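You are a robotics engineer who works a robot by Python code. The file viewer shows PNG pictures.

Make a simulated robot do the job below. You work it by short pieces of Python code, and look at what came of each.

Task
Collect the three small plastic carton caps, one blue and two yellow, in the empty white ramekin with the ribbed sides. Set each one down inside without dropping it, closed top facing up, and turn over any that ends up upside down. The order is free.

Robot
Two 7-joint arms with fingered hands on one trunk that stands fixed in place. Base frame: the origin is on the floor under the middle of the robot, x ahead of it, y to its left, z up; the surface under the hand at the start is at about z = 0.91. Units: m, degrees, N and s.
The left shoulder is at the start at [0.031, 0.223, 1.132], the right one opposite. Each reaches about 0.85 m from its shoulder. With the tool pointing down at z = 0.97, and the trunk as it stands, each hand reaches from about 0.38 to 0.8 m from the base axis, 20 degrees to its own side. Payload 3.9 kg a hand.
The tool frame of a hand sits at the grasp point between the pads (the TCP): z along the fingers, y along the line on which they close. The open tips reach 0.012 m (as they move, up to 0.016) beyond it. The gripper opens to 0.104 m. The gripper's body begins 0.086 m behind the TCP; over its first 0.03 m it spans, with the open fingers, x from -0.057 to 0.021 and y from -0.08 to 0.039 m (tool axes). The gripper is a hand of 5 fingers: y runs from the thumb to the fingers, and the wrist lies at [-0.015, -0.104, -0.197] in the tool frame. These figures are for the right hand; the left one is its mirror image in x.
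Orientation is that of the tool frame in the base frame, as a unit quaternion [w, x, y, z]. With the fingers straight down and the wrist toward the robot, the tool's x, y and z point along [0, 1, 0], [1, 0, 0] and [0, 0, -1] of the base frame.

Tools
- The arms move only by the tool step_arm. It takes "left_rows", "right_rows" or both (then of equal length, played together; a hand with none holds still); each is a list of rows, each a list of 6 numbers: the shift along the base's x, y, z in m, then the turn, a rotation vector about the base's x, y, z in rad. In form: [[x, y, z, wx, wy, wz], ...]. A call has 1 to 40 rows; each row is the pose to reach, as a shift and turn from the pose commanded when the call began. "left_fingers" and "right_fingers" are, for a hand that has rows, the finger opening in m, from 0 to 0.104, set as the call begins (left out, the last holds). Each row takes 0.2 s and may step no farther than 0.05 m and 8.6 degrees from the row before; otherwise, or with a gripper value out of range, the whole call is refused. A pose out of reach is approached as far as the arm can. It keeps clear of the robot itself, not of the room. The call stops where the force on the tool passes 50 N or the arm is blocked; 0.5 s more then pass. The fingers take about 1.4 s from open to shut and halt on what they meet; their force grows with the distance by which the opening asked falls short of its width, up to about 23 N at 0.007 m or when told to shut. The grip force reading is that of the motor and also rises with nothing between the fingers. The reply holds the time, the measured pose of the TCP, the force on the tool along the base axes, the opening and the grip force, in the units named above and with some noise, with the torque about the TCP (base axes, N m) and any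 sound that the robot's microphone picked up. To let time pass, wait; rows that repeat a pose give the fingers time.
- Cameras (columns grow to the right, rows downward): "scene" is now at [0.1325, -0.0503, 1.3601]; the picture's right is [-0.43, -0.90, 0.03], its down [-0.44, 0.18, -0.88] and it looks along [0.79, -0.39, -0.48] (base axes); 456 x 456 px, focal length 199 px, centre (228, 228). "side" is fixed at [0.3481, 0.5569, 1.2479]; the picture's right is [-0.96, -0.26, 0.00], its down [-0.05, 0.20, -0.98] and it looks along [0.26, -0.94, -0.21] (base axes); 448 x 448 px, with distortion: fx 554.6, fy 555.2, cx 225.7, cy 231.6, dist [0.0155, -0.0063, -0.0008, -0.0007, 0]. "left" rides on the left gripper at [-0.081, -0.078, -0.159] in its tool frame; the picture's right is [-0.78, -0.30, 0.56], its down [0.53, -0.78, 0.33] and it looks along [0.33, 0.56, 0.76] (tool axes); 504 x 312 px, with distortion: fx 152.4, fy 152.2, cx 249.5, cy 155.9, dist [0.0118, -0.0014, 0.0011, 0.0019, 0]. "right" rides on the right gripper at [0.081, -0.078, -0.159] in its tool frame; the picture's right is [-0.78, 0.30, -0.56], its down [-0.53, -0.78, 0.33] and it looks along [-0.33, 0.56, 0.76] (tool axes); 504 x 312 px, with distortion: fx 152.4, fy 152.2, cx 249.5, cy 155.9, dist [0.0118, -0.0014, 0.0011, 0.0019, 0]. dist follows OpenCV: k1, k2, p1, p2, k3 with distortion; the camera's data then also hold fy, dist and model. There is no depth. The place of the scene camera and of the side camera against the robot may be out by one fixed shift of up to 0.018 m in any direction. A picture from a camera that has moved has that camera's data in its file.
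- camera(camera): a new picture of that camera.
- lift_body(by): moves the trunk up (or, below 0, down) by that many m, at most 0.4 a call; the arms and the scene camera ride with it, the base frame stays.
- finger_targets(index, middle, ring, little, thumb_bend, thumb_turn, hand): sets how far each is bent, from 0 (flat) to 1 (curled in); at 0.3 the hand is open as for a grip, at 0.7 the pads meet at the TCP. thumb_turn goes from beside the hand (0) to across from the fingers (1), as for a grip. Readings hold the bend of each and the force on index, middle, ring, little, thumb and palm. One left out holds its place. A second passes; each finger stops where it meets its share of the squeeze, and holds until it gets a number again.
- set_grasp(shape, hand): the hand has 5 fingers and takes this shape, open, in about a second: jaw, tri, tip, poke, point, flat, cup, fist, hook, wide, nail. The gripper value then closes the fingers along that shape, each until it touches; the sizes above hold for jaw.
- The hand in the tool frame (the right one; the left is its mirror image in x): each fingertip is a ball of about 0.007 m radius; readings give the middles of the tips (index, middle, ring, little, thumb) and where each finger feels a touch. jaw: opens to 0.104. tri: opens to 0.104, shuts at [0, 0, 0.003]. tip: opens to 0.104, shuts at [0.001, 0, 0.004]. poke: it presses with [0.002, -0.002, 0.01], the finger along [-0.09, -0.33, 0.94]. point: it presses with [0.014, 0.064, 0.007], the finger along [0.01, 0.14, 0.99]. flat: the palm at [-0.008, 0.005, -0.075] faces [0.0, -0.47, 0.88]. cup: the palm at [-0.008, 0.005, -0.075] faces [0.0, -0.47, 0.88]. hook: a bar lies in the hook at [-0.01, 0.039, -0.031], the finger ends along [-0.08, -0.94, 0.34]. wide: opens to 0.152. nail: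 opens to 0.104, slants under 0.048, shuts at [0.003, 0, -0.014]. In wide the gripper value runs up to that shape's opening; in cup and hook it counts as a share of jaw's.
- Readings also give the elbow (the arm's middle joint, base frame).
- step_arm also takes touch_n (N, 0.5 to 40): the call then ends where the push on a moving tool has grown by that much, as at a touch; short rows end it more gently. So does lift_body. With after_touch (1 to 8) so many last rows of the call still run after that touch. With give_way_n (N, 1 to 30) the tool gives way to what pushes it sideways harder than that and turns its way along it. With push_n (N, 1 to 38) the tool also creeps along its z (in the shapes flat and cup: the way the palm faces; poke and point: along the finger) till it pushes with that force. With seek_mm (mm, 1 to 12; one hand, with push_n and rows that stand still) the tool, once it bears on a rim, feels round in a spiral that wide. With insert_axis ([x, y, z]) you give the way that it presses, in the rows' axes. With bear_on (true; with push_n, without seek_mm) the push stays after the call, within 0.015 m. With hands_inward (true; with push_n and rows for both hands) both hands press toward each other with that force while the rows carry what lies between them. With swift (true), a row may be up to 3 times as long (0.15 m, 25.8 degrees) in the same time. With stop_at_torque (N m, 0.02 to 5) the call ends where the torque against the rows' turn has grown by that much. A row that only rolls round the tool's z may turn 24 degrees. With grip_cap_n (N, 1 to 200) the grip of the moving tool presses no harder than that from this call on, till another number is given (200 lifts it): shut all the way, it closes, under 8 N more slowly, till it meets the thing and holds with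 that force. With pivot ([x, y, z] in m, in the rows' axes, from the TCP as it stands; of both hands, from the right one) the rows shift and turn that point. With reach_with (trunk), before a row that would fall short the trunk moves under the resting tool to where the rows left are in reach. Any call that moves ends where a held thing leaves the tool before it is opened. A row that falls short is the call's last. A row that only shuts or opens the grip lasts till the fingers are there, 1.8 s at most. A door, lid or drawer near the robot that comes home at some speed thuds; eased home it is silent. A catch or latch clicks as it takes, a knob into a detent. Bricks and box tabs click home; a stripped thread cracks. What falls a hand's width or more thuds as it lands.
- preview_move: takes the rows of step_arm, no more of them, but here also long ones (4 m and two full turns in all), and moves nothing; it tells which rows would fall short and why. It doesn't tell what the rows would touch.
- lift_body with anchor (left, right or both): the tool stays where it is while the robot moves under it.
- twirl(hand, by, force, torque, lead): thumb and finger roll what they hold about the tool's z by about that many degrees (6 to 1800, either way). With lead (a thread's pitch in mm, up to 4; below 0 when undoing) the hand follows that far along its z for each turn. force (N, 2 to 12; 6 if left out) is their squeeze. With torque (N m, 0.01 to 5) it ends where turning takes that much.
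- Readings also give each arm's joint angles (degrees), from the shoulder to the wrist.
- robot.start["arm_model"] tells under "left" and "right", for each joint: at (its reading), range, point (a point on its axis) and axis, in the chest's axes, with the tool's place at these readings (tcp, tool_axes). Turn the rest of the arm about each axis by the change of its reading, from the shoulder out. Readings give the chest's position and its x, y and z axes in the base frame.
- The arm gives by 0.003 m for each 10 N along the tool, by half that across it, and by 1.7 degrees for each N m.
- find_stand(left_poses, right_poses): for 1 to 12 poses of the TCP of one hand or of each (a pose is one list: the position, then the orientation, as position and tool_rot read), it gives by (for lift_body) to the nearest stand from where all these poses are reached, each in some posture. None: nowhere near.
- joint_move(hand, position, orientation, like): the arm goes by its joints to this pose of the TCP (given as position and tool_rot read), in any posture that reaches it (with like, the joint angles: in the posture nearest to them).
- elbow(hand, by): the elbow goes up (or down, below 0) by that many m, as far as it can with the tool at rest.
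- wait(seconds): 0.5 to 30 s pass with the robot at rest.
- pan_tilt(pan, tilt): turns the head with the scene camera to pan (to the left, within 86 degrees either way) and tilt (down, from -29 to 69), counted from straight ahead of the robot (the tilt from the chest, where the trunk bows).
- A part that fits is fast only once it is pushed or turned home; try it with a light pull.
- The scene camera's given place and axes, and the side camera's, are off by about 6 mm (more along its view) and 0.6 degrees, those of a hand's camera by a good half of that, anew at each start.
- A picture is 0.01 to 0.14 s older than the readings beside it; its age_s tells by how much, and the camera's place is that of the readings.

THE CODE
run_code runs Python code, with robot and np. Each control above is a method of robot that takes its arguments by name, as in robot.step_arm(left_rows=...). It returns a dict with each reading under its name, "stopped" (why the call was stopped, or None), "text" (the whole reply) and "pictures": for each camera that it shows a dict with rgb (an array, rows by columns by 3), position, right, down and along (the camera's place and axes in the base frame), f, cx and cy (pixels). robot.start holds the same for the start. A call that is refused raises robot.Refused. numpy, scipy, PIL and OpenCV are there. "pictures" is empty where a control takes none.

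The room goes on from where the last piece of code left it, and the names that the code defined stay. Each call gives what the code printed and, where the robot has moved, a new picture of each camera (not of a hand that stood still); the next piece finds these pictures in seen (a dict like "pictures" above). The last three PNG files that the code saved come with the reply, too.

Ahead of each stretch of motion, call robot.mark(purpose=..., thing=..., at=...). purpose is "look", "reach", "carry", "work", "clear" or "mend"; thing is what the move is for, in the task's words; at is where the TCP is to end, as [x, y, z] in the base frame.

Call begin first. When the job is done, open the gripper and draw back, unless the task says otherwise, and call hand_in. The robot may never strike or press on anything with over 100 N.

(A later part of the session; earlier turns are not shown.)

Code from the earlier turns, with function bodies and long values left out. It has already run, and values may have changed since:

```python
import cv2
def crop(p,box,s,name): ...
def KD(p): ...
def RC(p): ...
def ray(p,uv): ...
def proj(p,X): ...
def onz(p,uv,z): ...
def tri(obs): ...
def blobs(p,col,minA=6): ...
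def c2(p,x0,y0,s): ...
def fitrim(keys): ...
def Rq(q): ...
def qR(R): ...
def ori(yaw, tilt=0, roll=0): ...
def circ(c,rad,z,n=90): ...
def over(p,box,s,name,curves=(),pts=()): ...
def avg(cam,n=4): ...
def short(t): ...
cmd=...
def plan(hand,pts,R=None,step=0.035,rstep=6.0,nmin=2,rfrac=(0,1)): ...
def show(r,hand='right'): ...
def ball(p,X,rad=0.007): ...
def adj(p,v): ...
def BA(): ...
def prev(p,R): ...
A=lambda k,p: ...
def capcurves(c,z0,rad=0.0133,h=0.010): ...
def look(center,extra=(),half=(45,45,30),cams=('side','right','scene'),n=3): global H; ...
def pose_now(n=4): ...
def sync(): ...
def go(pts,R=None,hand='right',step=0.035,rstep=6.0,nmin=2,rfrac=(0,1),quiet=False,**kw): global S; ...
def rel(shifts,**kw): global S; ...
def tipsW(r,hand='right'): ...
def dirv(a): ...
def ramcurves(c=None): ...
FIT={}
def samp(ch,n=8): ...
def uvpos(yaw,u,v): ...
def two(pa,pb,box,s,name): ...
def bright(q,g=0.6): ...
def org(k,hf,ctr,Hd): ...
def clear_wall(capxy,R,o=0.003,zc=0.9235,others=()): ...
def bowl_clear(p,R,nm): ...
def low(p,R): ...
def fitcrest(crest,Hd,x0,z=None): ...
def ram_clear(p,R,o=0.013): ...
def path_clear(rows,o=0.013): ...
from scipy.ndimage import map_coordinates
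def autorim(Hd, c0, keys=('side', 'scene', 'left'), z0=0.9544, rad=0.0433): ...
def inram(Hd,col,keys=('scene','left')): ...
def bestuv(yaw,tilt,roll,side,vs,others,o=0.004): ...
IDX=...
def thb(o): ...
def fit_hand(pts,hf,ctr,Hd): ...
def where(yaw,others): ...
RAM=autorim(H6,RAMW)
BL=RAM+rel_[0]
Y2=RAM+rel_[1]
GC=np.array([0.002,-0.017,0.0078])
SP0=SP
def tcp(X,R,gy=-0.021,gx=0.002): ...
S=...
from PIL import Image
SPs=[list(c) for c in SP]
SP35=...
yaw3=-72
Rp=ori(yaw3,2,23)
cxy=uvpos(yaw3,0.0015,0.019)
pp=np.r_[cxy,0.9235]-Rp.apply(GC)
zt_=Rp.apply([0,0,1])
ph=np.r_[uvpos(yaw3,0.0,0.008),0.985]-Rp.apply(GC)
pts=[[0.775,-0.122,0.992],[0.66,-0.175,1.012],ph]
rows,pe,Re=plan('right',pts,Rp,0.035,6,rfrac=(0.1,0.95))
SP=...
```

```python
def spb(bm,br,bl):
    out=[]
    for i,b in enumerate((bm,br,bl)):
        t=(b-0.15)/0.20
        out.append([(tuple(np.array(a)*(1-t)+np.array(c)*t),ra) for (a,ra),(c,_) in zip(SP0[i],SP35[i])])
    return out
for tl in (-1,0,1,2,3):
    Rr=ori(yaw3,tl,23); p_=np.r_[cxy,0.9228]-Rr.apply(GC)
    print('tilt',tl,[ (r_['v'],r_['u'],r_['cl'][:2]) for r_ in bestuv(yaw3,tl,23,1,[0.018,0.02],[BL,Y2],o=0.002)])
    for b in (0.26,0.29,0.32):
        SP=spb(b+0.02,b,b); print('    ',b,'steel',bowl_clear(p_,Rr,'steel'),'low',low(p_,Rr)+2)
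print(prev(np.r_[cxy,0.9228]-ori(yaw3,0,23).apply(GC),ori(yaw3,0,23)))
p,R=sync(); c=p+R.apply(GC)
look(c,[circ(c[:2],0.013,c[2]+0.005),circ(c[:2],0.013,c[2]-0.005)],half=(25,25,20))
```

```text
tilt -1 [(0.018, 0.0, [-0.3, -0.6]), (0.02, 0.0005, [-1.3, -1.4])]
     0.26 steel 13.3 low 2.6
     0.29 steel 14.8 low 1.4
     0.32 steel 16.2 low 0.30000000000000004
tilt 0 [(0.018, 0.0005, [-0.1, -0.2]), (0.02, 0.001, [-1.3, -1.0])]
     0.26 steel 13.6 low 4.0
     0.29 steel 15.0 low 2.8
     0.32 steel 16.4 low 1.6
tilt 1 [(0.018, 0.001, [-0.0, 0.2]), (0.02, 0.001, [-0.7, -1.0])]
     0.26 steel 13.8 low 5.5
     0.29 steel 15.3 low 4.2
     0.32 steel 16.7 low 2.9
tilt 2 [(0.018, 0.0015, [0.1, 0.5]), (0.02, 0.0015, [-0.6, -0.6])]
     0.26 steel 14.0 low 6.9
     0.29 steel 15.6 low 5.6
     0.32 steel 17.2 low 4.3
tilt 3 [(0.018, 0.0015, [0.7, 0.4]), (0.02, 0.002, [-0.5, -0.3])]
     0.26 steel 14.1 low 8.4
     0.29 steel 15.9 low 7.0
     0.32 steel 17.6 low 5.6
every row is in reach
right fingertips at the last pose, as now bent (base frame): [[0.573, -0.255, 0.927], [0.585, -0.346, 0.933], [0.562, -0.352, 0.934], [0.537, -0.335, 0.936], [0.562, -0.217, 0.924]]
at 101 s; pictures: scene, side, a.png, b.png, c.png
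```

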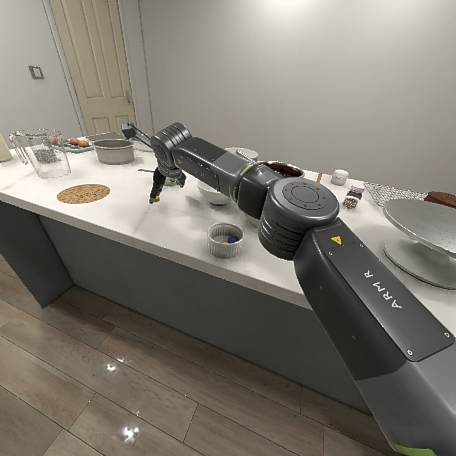

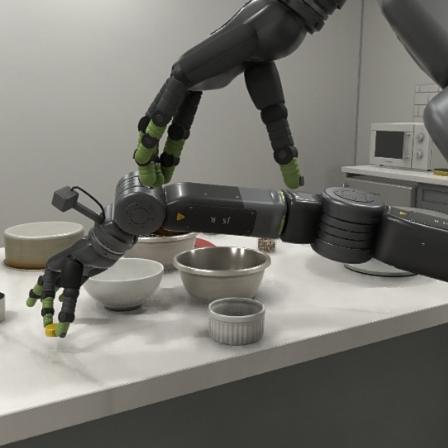

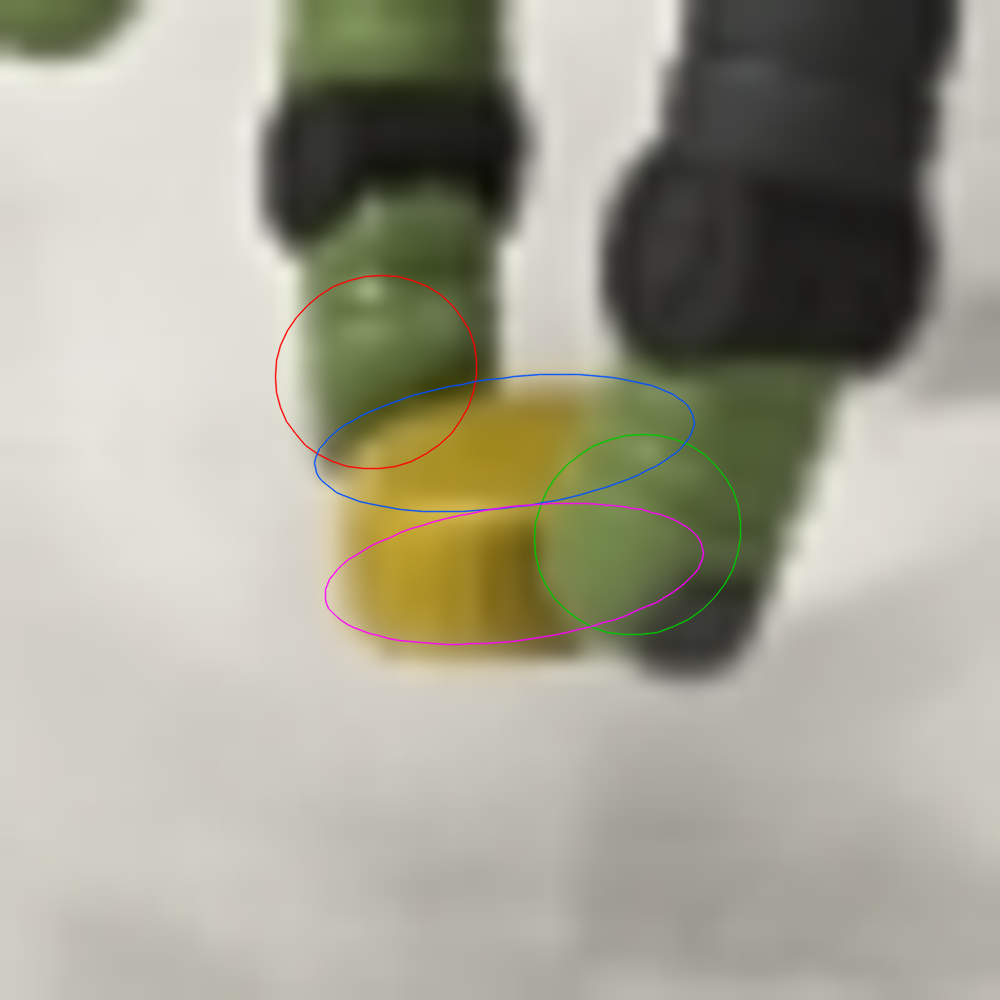

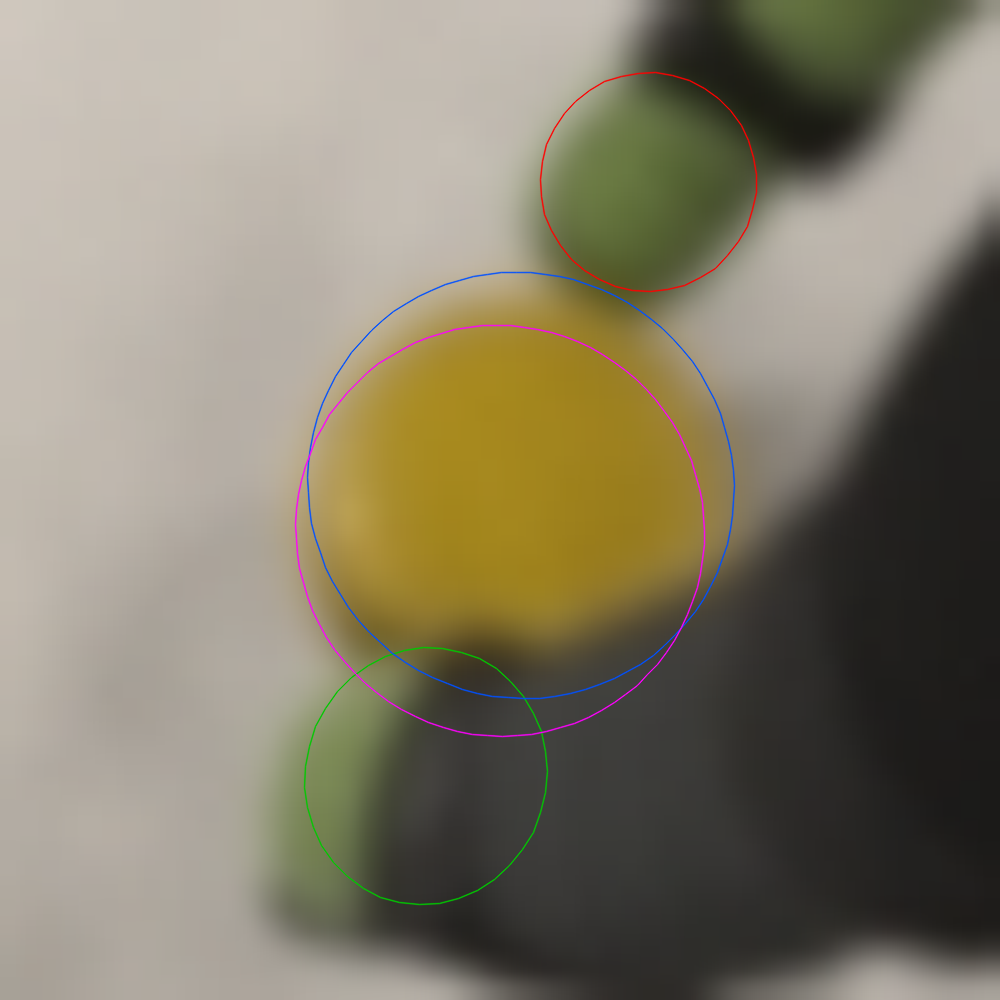

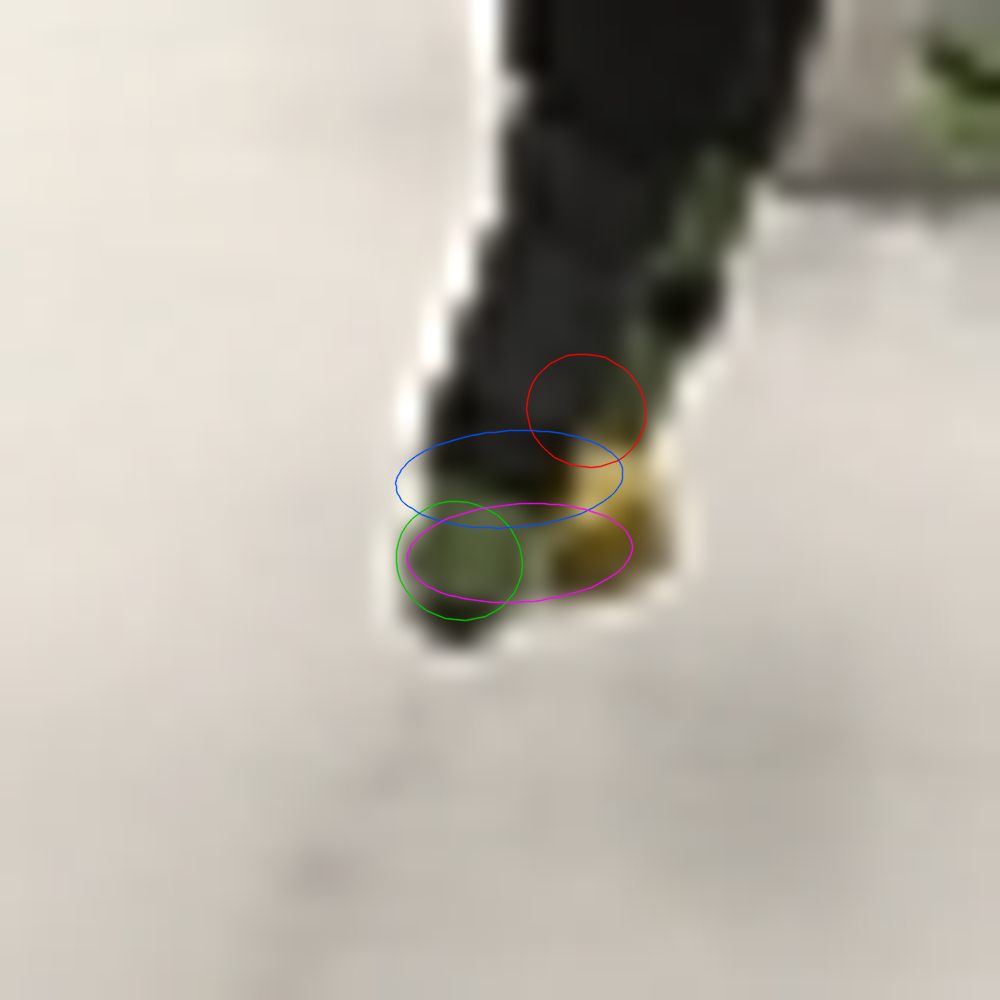

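```python
Rp=ori(yaw3,1,23)
ph=np.r_[uvpos(yaw3,0.0,0.004),0.978]-Rp.apply(GC)
pp=np.r_[cxy,0.9235]-Rp.apply(GC)
robot.mark(purpose='carry',thing='yellow carton cap',at=pp.round(4).tolist())
S=robot.finger_targets(middle=0.28,ring=0.26,little=0.28,hand='right'); show(S)
ff=S['right_finger forces']
if ff[0]>0.8 and ff[4]>0.8 and 0.021<S['right_finger_gap']<0.027:
    S=go([[0.775,-0.122,0.990],[0.66,-0.175,1.008],ph],Rp,step=0.035,rstep=6,rfrac=(0.1,0.95))
    c=where(yaw3,[BL,Y2])
    look(np.r_[RAM,0.95],[circ(RAM,0.0433,0.9544),circ(BL,0.013,0.9275),circ(Y2,0.013,0.9275)],half=(55,55,35))
```

```text
t 102.3 stopped None
   position [0.8007, -0.1182, 0.9508]
   tool_rot [-0.108, 0.849, 0.489, 0.169]
   ft_force [-0.5, 0.4, -0.6]
   ft_torque [0.01, 0.03, 0.02]
   finger_gap 0.0239
   grip_force 1.5
   bend [0.71, 0.16, 0.12, 0.28, 0.35, 0.97]
   finger forces [1.9, 0.0, 0.0, 0.0, 1.9, 0.1]
   fingertips [[0.0028, 0.0043, 0.0032], [-0.0106, 0.0825, -0.0025], [-0.0292, 0.0845, -0.0107], [-0.0437, 0.0583, -0.0205], [0.0024, -0.0347, 0.0053]]
   joint angles [113.0, 10.2, -96.0, 36.4, -101.1, 60.1, -111.5]
   ['right_mean force: [0.07, 0.12, -0.11]', 'right_touch: [[0.0028, -0.0021, 0.0031], -, -, -, [0.0019, -0.0284, 0.0062]]', 'chest position: [0.03, -0.0005, 1.0359]']
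13 rows; aim [ 0.5527 -0.2524  0.9847]
t 106.1 stopped None
   position [0.5527, -0.2545, 0.9853]
   tool_rot [-0.021, 0.967, 0.154, 0.2]
   ft_force [-0.2, 0.5, -0.1]
   ft_torque [0.0, -0.02, 0.01]
   finger_gap 0.0241
   grip_force 1.7
   bend [0.71, 0.17, 0.13, 0.28, 0.36, 0.98]
   finger forces [1.7, 0.0, 0.0, 0.0, 1.7, 0.1]
   fingertips [[0.0028, 0.0043, 0.0032], [-0.0115, 0.08, -0.0011], [-0.0288, 0.0811, -0.0098], [-0.0437, 0.0583, -0.0205], [0.002, -0.0352, 0.0057]]
   joint angles [132.9, 45.1, -104.8, 111.0, -109.1, 102.4, -42.1]
   ['right_touch: [[0.0024, -0.0021, 0.0036], -, -, -, [0.002, -0.0286, 0.0057]]', "right joints allow a turn about the tool's z of: [240.0, -100.0]", 'chest position: [0.0286, -0.0007, 1.0355]']
   settled [ 0.5529 -0.2546  0.9843]
cap [ 0.5524 -0.2371  0.9775] uv [0.0022 0.0036 0.    ] [24.3 22.9 46.8 51.9 53.1 44.9] [np.float64(-0.0026), np.float64(-0.0096)]
at 106 s; pictures: scene, right, side, a.png, b.png, c.png
```

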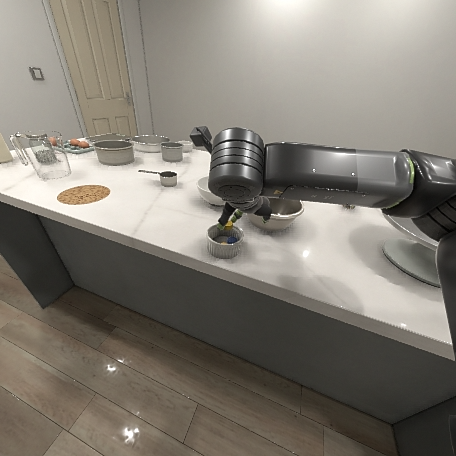

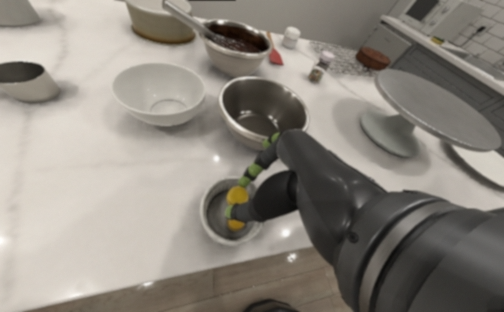

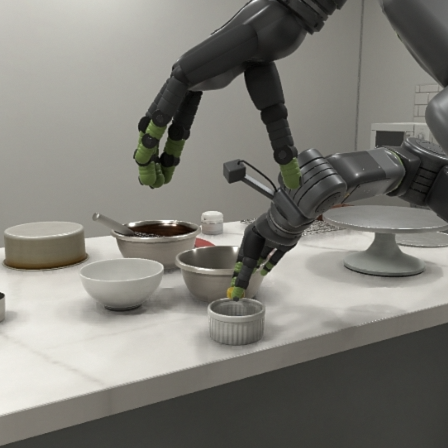

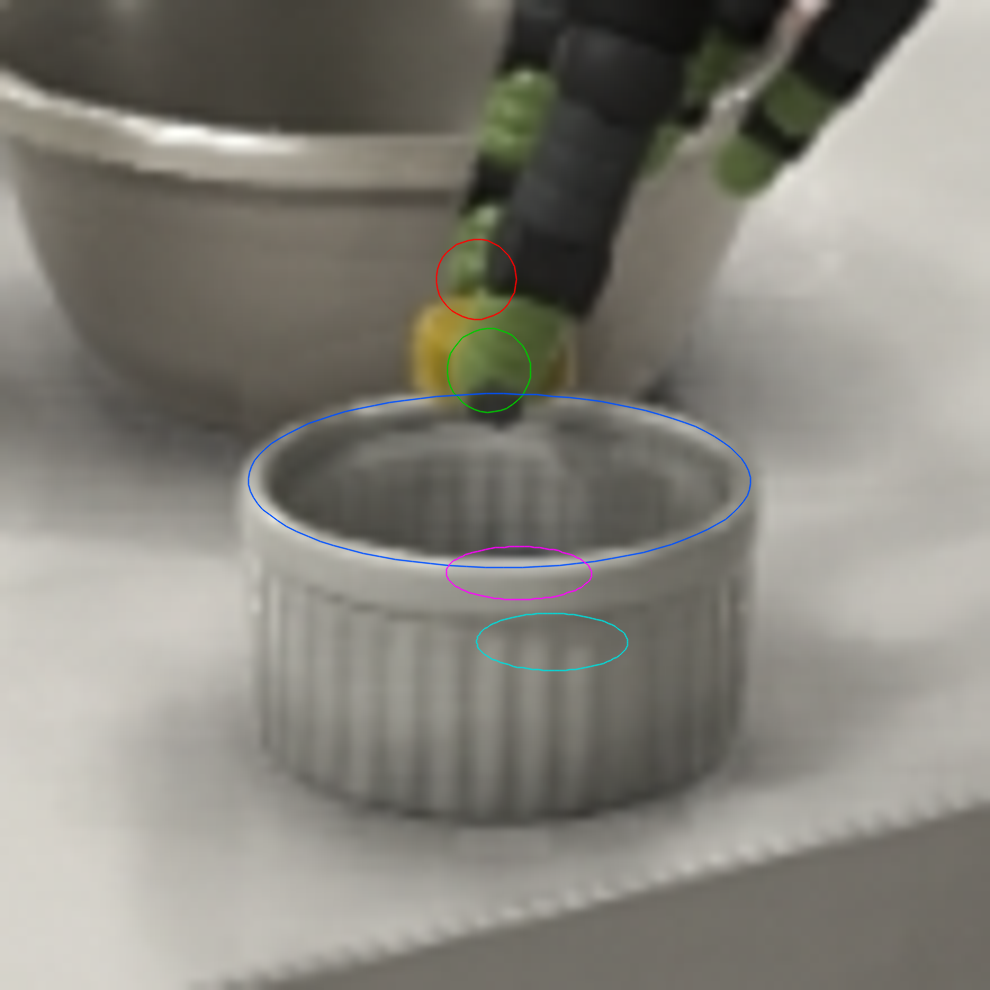

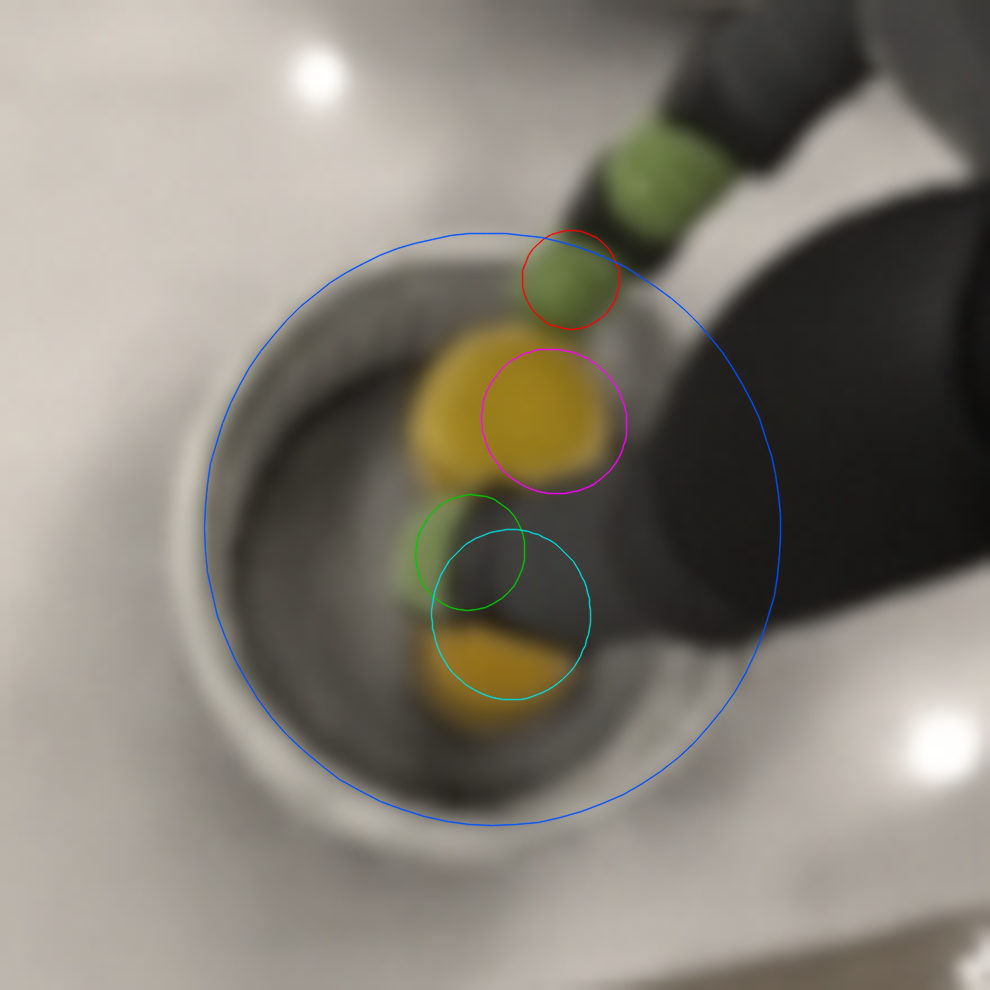

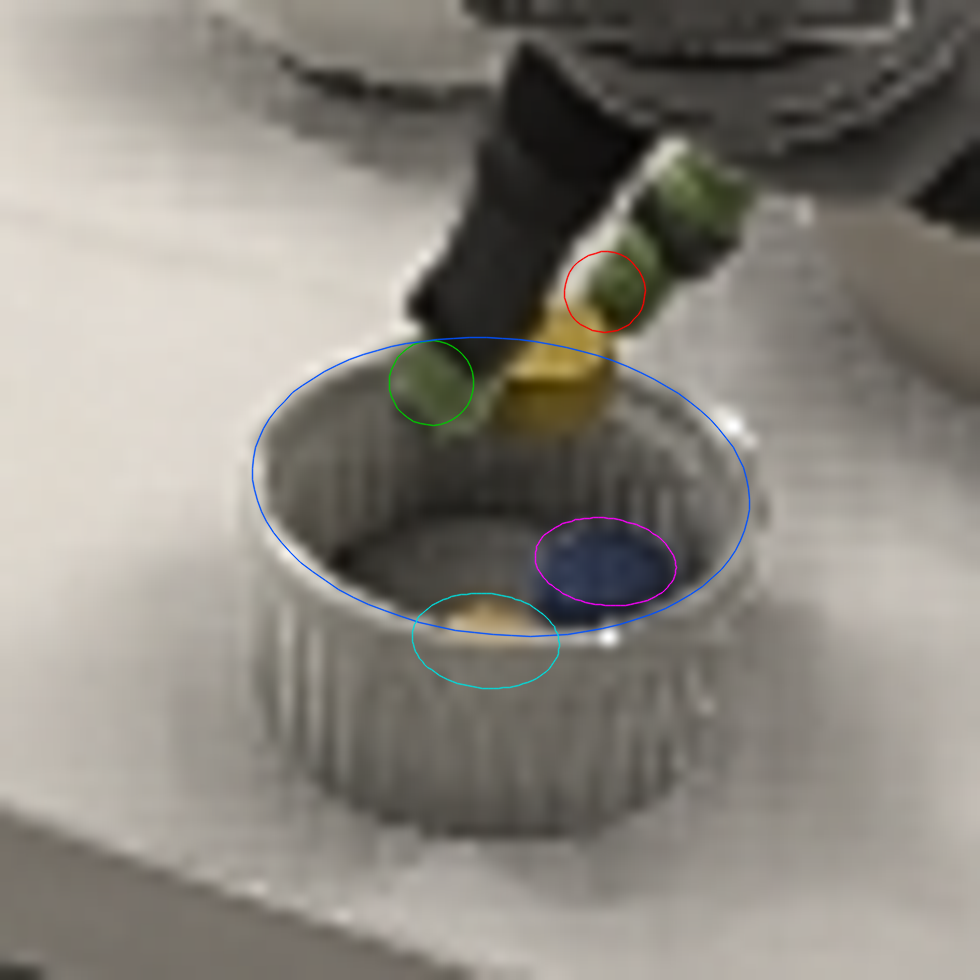

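```python
T=tipsW(S); print(T.round(4))
SC=np.array([0.621,-0.412])
print(np.linalg.norm(T[:,:2]-SC,axis=1).round(4))
Hh={k:avg(k,3) for k in ('side','scene','left')}
for k,hf,nm in (('side',55,'a.png'),('scene',40,'b.png'),('left',30,'c.png')):
    q=A(k,Hh[k]); u,v=proj(q,T[1])[0].round().astype(int)
    over(q,(u-hf,v-hf,u+hf,v+hf),max(2,int(500/hf)),nm,[ball(q,T[1]),ball(q,T[2]),circ(SC,0.094,0.977),ball(q,T[3])])
```

```text
[[ 0.5578 -0.2576  0.9825]
 [ 0.5669 -0.3342  0.9823]
 [ 0.5489 -0.3412  0.9836]
 [ 0.5248 -0.3249  0.9872]
 [ 0.546  -0.22    0.9791]]
[0.1668 0.0947 0.1011 0.1298 0.2061]
at 106 s; pictures: a.png, b.png, c.png
```

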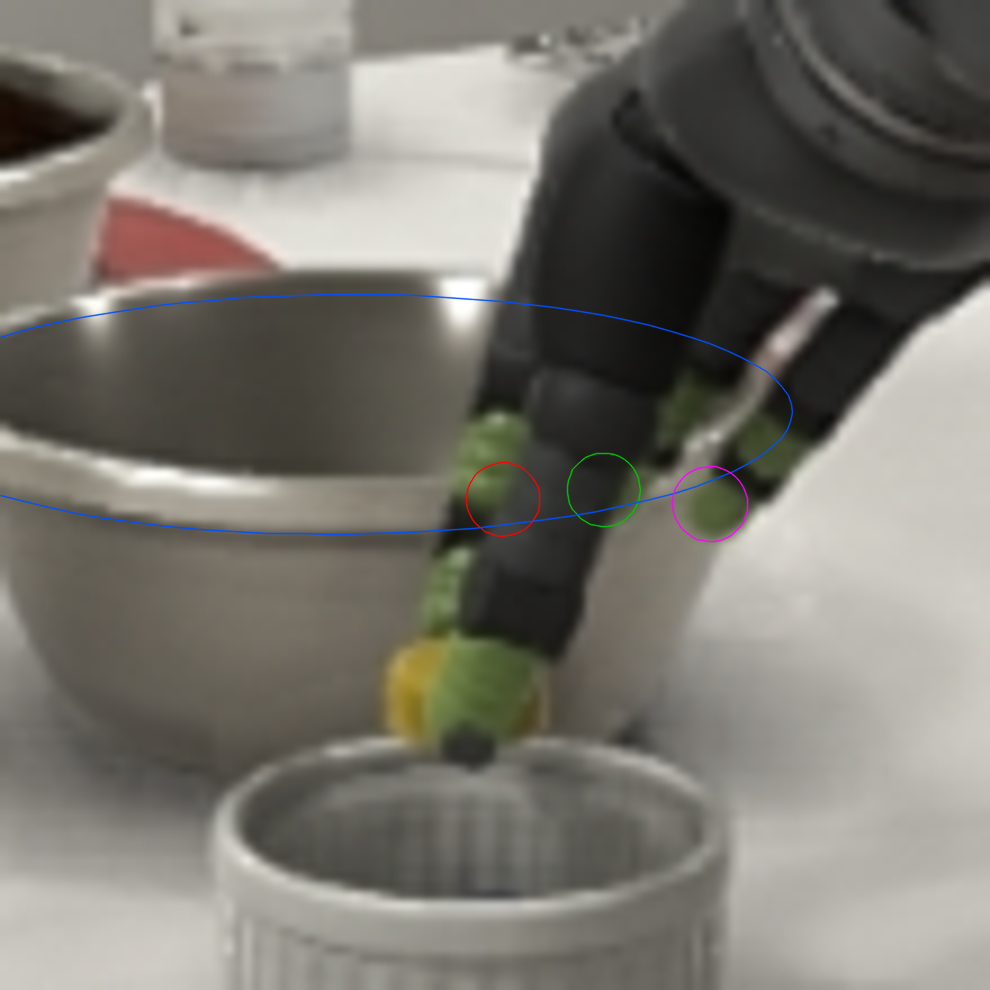

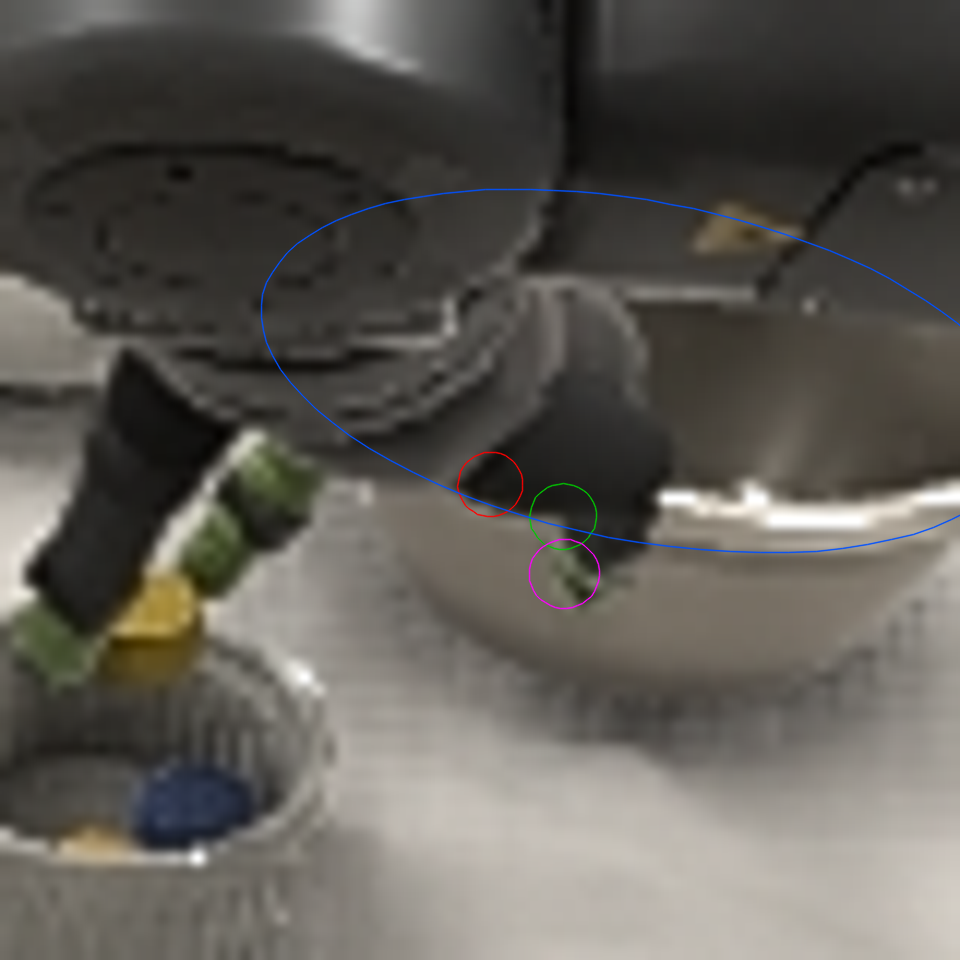

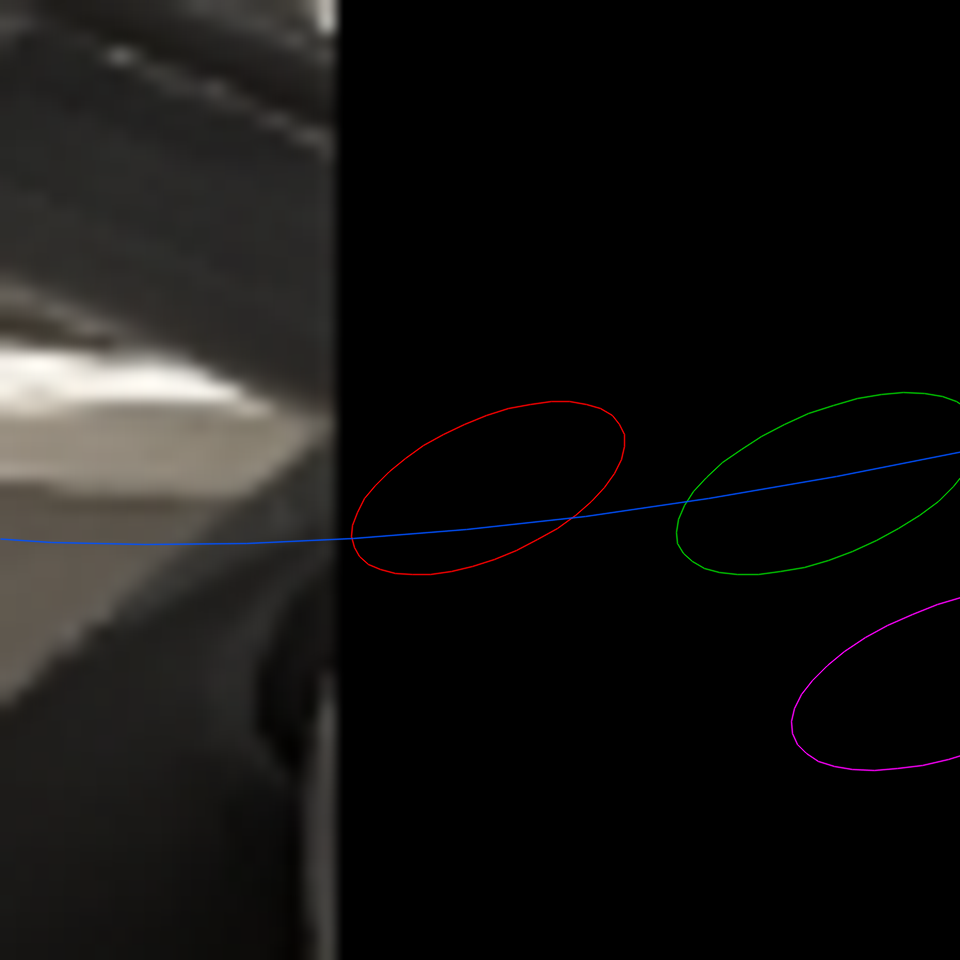

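```python
s0=robot.start['pictures']['side']['rgb']; s1=Hh['side']['rgb']
box=(165,235,285,315)
im=Image.new('RGB',(960,1280))
im.paste(Image.fromarray(np.clip(s0,0,255).astype(np.uint8)).crop(box).resize((960,640),Image.BICUBIC),(0,0))
im.paste(Image.fromarray(np.clip(s1,0,255).astype(np.uint8)).crop(box).resize((960,640),Image.BICUBIC),(0,640))
im.save('a.png')
Hh['right']=avg('right',3); q=A('right',Hh['right'])
over(q,(205,60,325,180),8,'b.png',[circ(SC,0.094,0.977),ball(q,T[1]),ball(q,T[2])])
q=A('scene',Hh['scene'])
over(q,(225,170,325,270),10,'c.png',[circ(SC,0.094,0.977)])
print(FIT)
```

```text
{'white': array([ 0.77469957, -0.31304925,  0.97770374,  0.07385509]), 'steel': array([ 0.62077494, -0.41237467,  0.97698214,  0.09357681]), 'cake stand': array([ 0.31705098, -0.70561541,  1.02263023,  0.14076296])}
at 106 s; pictures: a.png, b.png, c.png
```

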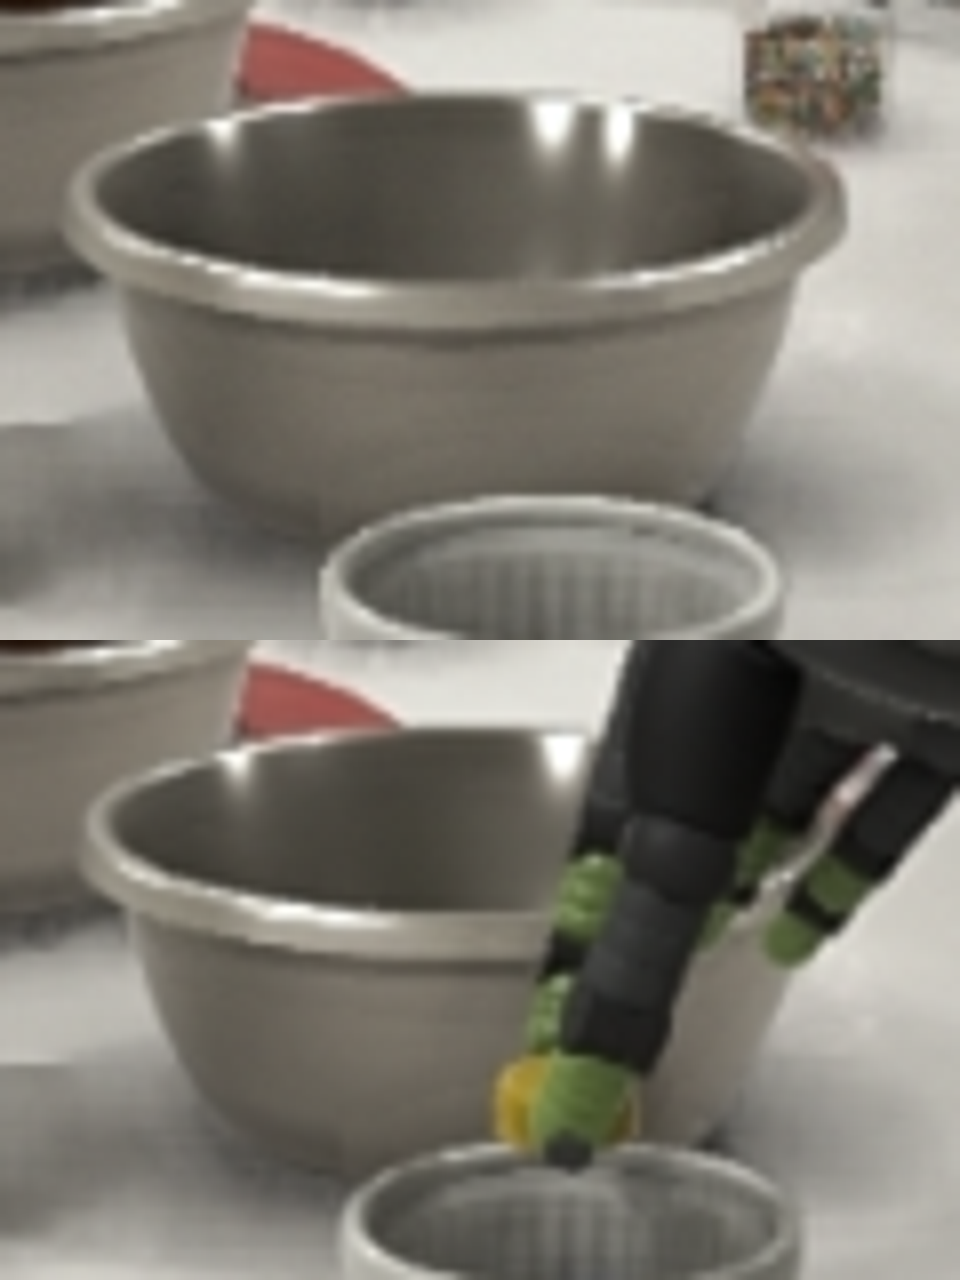

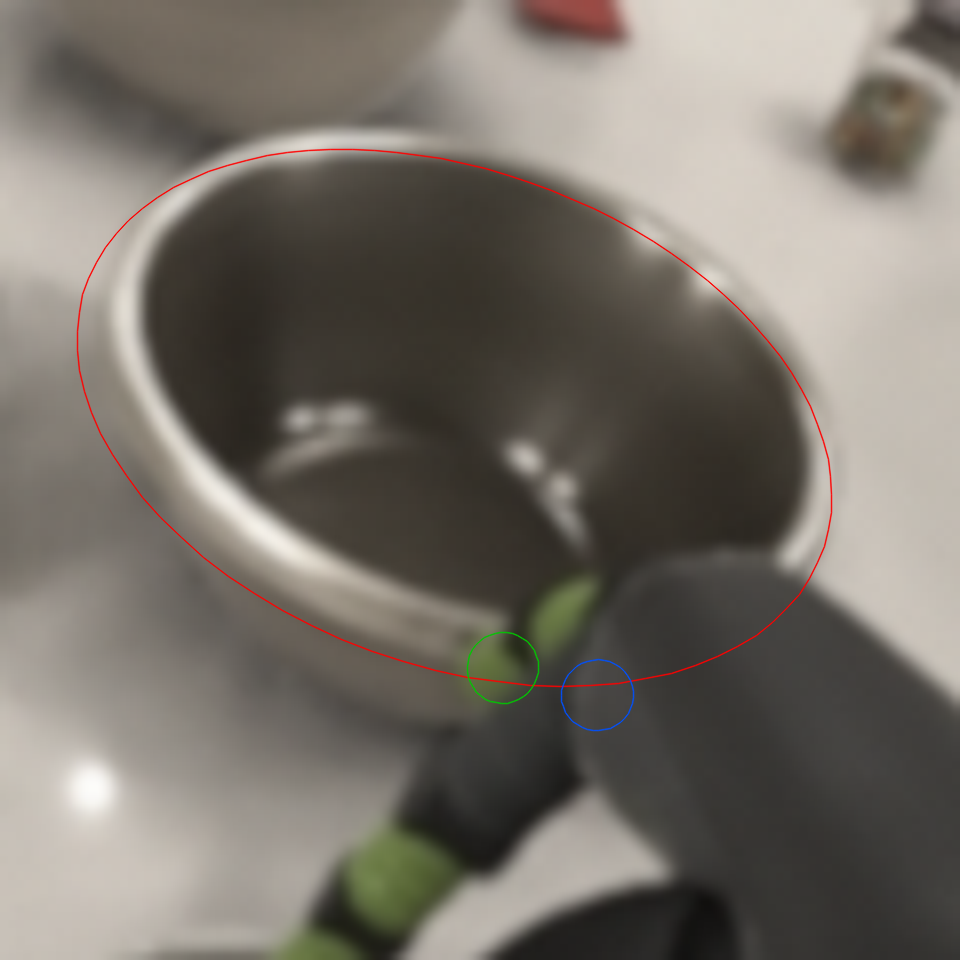

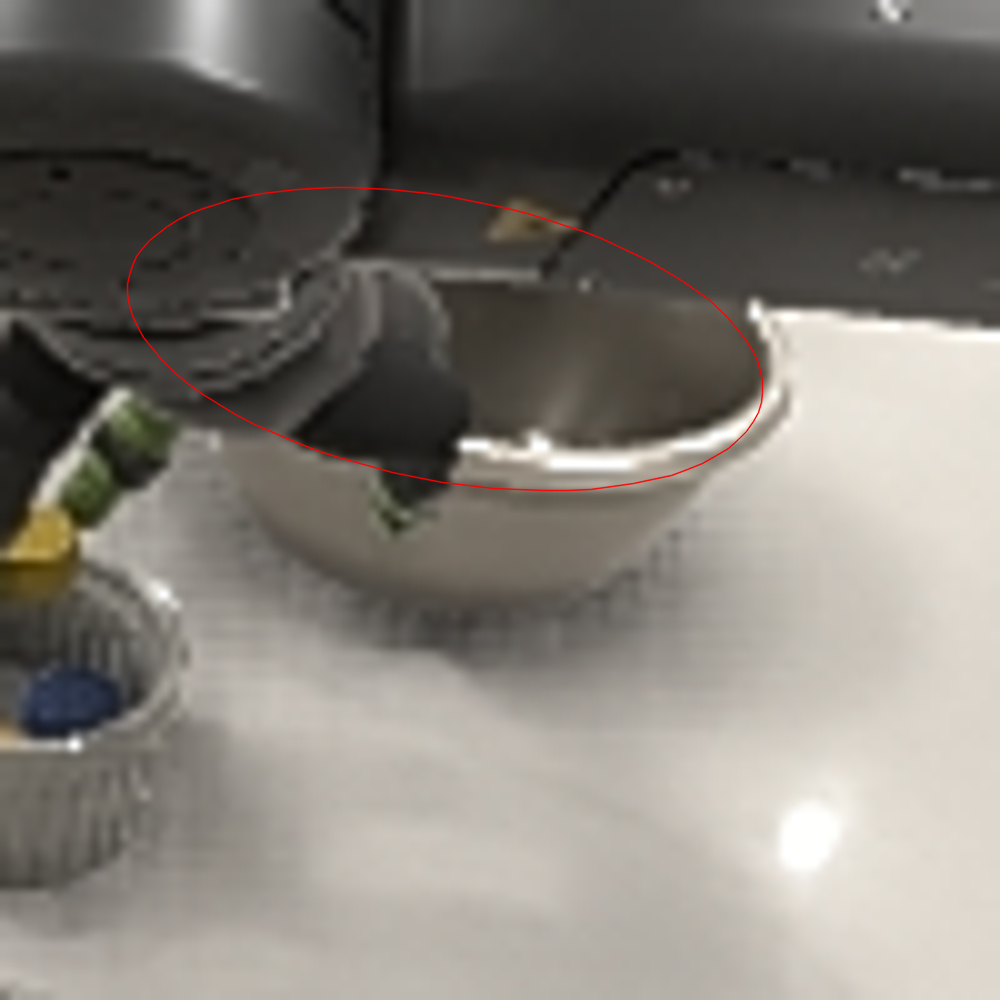

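```python
S=robot.finger_targets(middle=0.35,ring=0.33,hand='right'); show(S)
T=tipsW(S); print(T.round(4))
```

```text
t 107.1 stopped None
   position [0.5528, -0.2547, 0.9849]
   tool_rot [-0.021, 0.967, 0.155, 0.199]
   ft_force [-1.4, 0.0, -0.2]
   ft_torque [-0.02, 0.0, -0.01]
   finger_gap 0.0241
   grip_force 1.8
   bend [0.71, 0.25, 0.23, 0.29, 0.36, 0.98]
   finger forces [1.7, 0.0, 0.1, 0.1, 1.8, 0.0]
   fingertips [[0.0028, 0.0043, 0.0032], [-0.0114, 0.0674, 0.0043], [-0.0295, 0.0693, -0.0029], [-0.0444, 0.0575, -0.0186], [0.0026, -0.0352, 0.0063]]
   joint angles [132.8, 45.1, -104.8, 111.1, -109.2, 102.4, -42.1]
   ['right_mean force: [0.2, 0.03, 0.03]', 'right_touch: [[0.0034, -0.0018, 0.0037], -, -, -, [0.0019, -0.0289, 0.0059]]', 'chest position: [0.0285, -0.0008, 1.0355]']
[[ 0.5579 -0.2578  0.9821]
 [ 0.5653 -0.3218  0.9768]
 [ 0.5473 -0.3296  0.9763]
 [ 0.5248 -0.3243  0.9847]
 [ 0.5468 -0.2199  0.9784]]
at 107 s; pictures: scene, side
```

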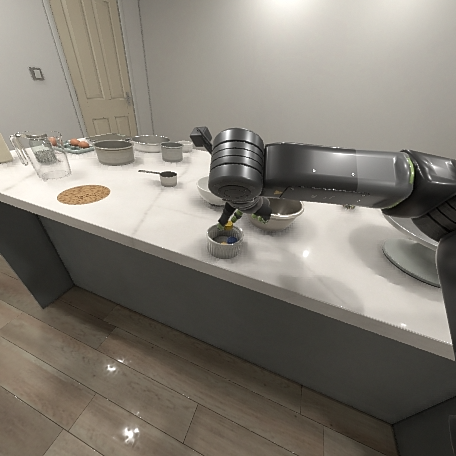

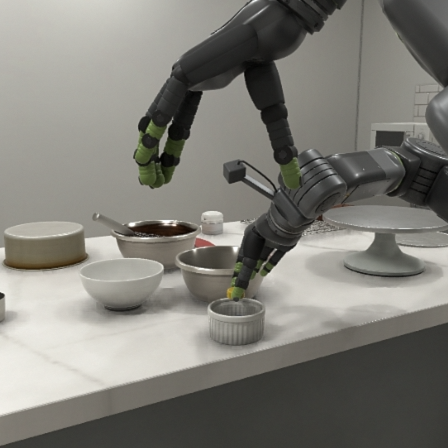

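```python
H={k:avg(k,4) for k in ('right','side','scene')}
q=A('right',H['right']); G=cv2.GaussianBlur(H['right']['rgb'].astype(np.float32).mean(2),(0,0),0.4)
c0=uvpos(yaw3,-0.002,0.0026)
rs=np.arange(0.036,0.050,0.00025); pts=[]
for a in np.arange(0,360,10):
    X=np.c_[c0+rs[:,None]*dirv(a),np.full(len(rs),0.9544)]; uv=proj(q,X)
    pr=map_coordinates(G,[uv[:,1],uv[:,0]],order=3)
    g=np.gradient(pr); i=np.argmax(g)
    print(a,'edge r',rs[i].round(4),'grad',g[i].round(1),'peak r',rs[np.argmax(pr)].round(4),pr.max().round(0))
    pts.append((a,rs[i],g[i],rs[np.argmax(pr)],pr.max()))
T=tipsW(S); p,R=sync(); c=p+R.apply(GC)
u,v=proj(q,np.r_[c0,0.95])[0].round().astype(int)
over(q,(u-42,v-42,u+42,v+42),12,'a.png',[circ(c0,0.0433,0.9544),circ(Y2-RAM+c0,0.013,0.9275),circ(Y2-RAM+c0,0.013,0.9175),circ(c[:2],0.013,c[2]+0.005),circ(c0,0.037,0.9175)])
q=A('side',H['side']); u,v=proj(q,np.r_[c0,0.96])[0].round().astype(int)
over(q,(u-35,v-35,u+35,v+35),14,'b.png',[circ(c0,0.0433,0.9544),circ(c[:2],0.013,c[2]+0.005)])
print(c)
```

```text
0 edge r 0.0408 grad 5.6 peak r 0.0443 181.0
10 edge r 0.04 grad 7.0 peak r 0.0435 178.0
20 edge r 0.0402 grad 6.7 peak r 0.0433 172.0
30 edge r 0.0408 grad 7.4 peak r 0.043 182.0
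40 edge r 0.0405 grad 6.8 peak r 0.043 178.0
50 edge r 0.0408 grad 5.8 peak r 0.0433 173.0
60 edge r 0.0388 grad 5.6 peak r 0.0433 168.0
70 edge r 0.0405 grad 6.0 peak r 0.0435 170.0
80 edge r 0.0402 grad 7.8 peak r 0.0433 167.0
90 edge r 0.0402 grad 7.9 peak r 0.0435 167.0
100 edge r 0.0402 grad 7.9 peak r 0.0438 156.0
110 edge r 0.0408 grad 8.3 peak r 0.0435 158.0
120 edge r 0.041 grad 9.4 peak r 0.0438 148.0
130 edge r 0.0405 grad 6.4 peak r 0.044 141.0
140 edge r 0.0398 grad 5.2 peak r 0.05 149.0
150 edge r 0.0382 grad 4.7 peak r 0.05 150.0
160 edge r 0.0372 grad 3.6 peak r 0.043 143.0
170 edge r 0.036 grad 3.0 peak r 0.043 144.0
180 edge r 0.0415 grad 2.5 peak r 0.0433 132.0
190 edge r 0.0445 grad 5.4 peak r 0.05 129.0
200 edge r 0.05 grad 0.9 peak r 0.05 28.0
210 edge r 0.0435 grad 0.1 peak r 0.036 26.0
220 edge r 0.0412 grad 0.1 peak r 0.036 26.0
230 edge r 0.0478 grad 0.1 peak r 0.036 28.0
240 edge r 0.0483 grad 0.1 peak r 0.036 30.0
250 edge r 0.047 grad 0.0 peak r 0.036 57.0
260 edge r 0.0422 grad 3.7 peak r 0.05 159.0
270 edge r 0.0415 grad 2.1 peak r 0.044 116.0
280 edge r 0.0415 grad 0.7 peak r 0.0433 74.0
290 edge r 0.05 grad 0.6 peak r 0.0392 96.0
300 edge r 0.04 grad 3.1 peak r 0.05 155.0
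310 edge r 0.0392 grad 5.0 peak r 0.0425 165.0
320 edge r 0.0398 grad 4.5 peak r 0.05 172.0
330 edge r 0.0402 grad 4.4 peak r 0.05 181.0
340 edge r 0.0408 grad 4.5 peak r 0.05 181.0
350 edge r 0.0408 grad 5.1 peak r 0.05 183.0
[ 0.55243832 -0.23726269  0.97714721]
at 107 s; pictures: a.png, b.png
```

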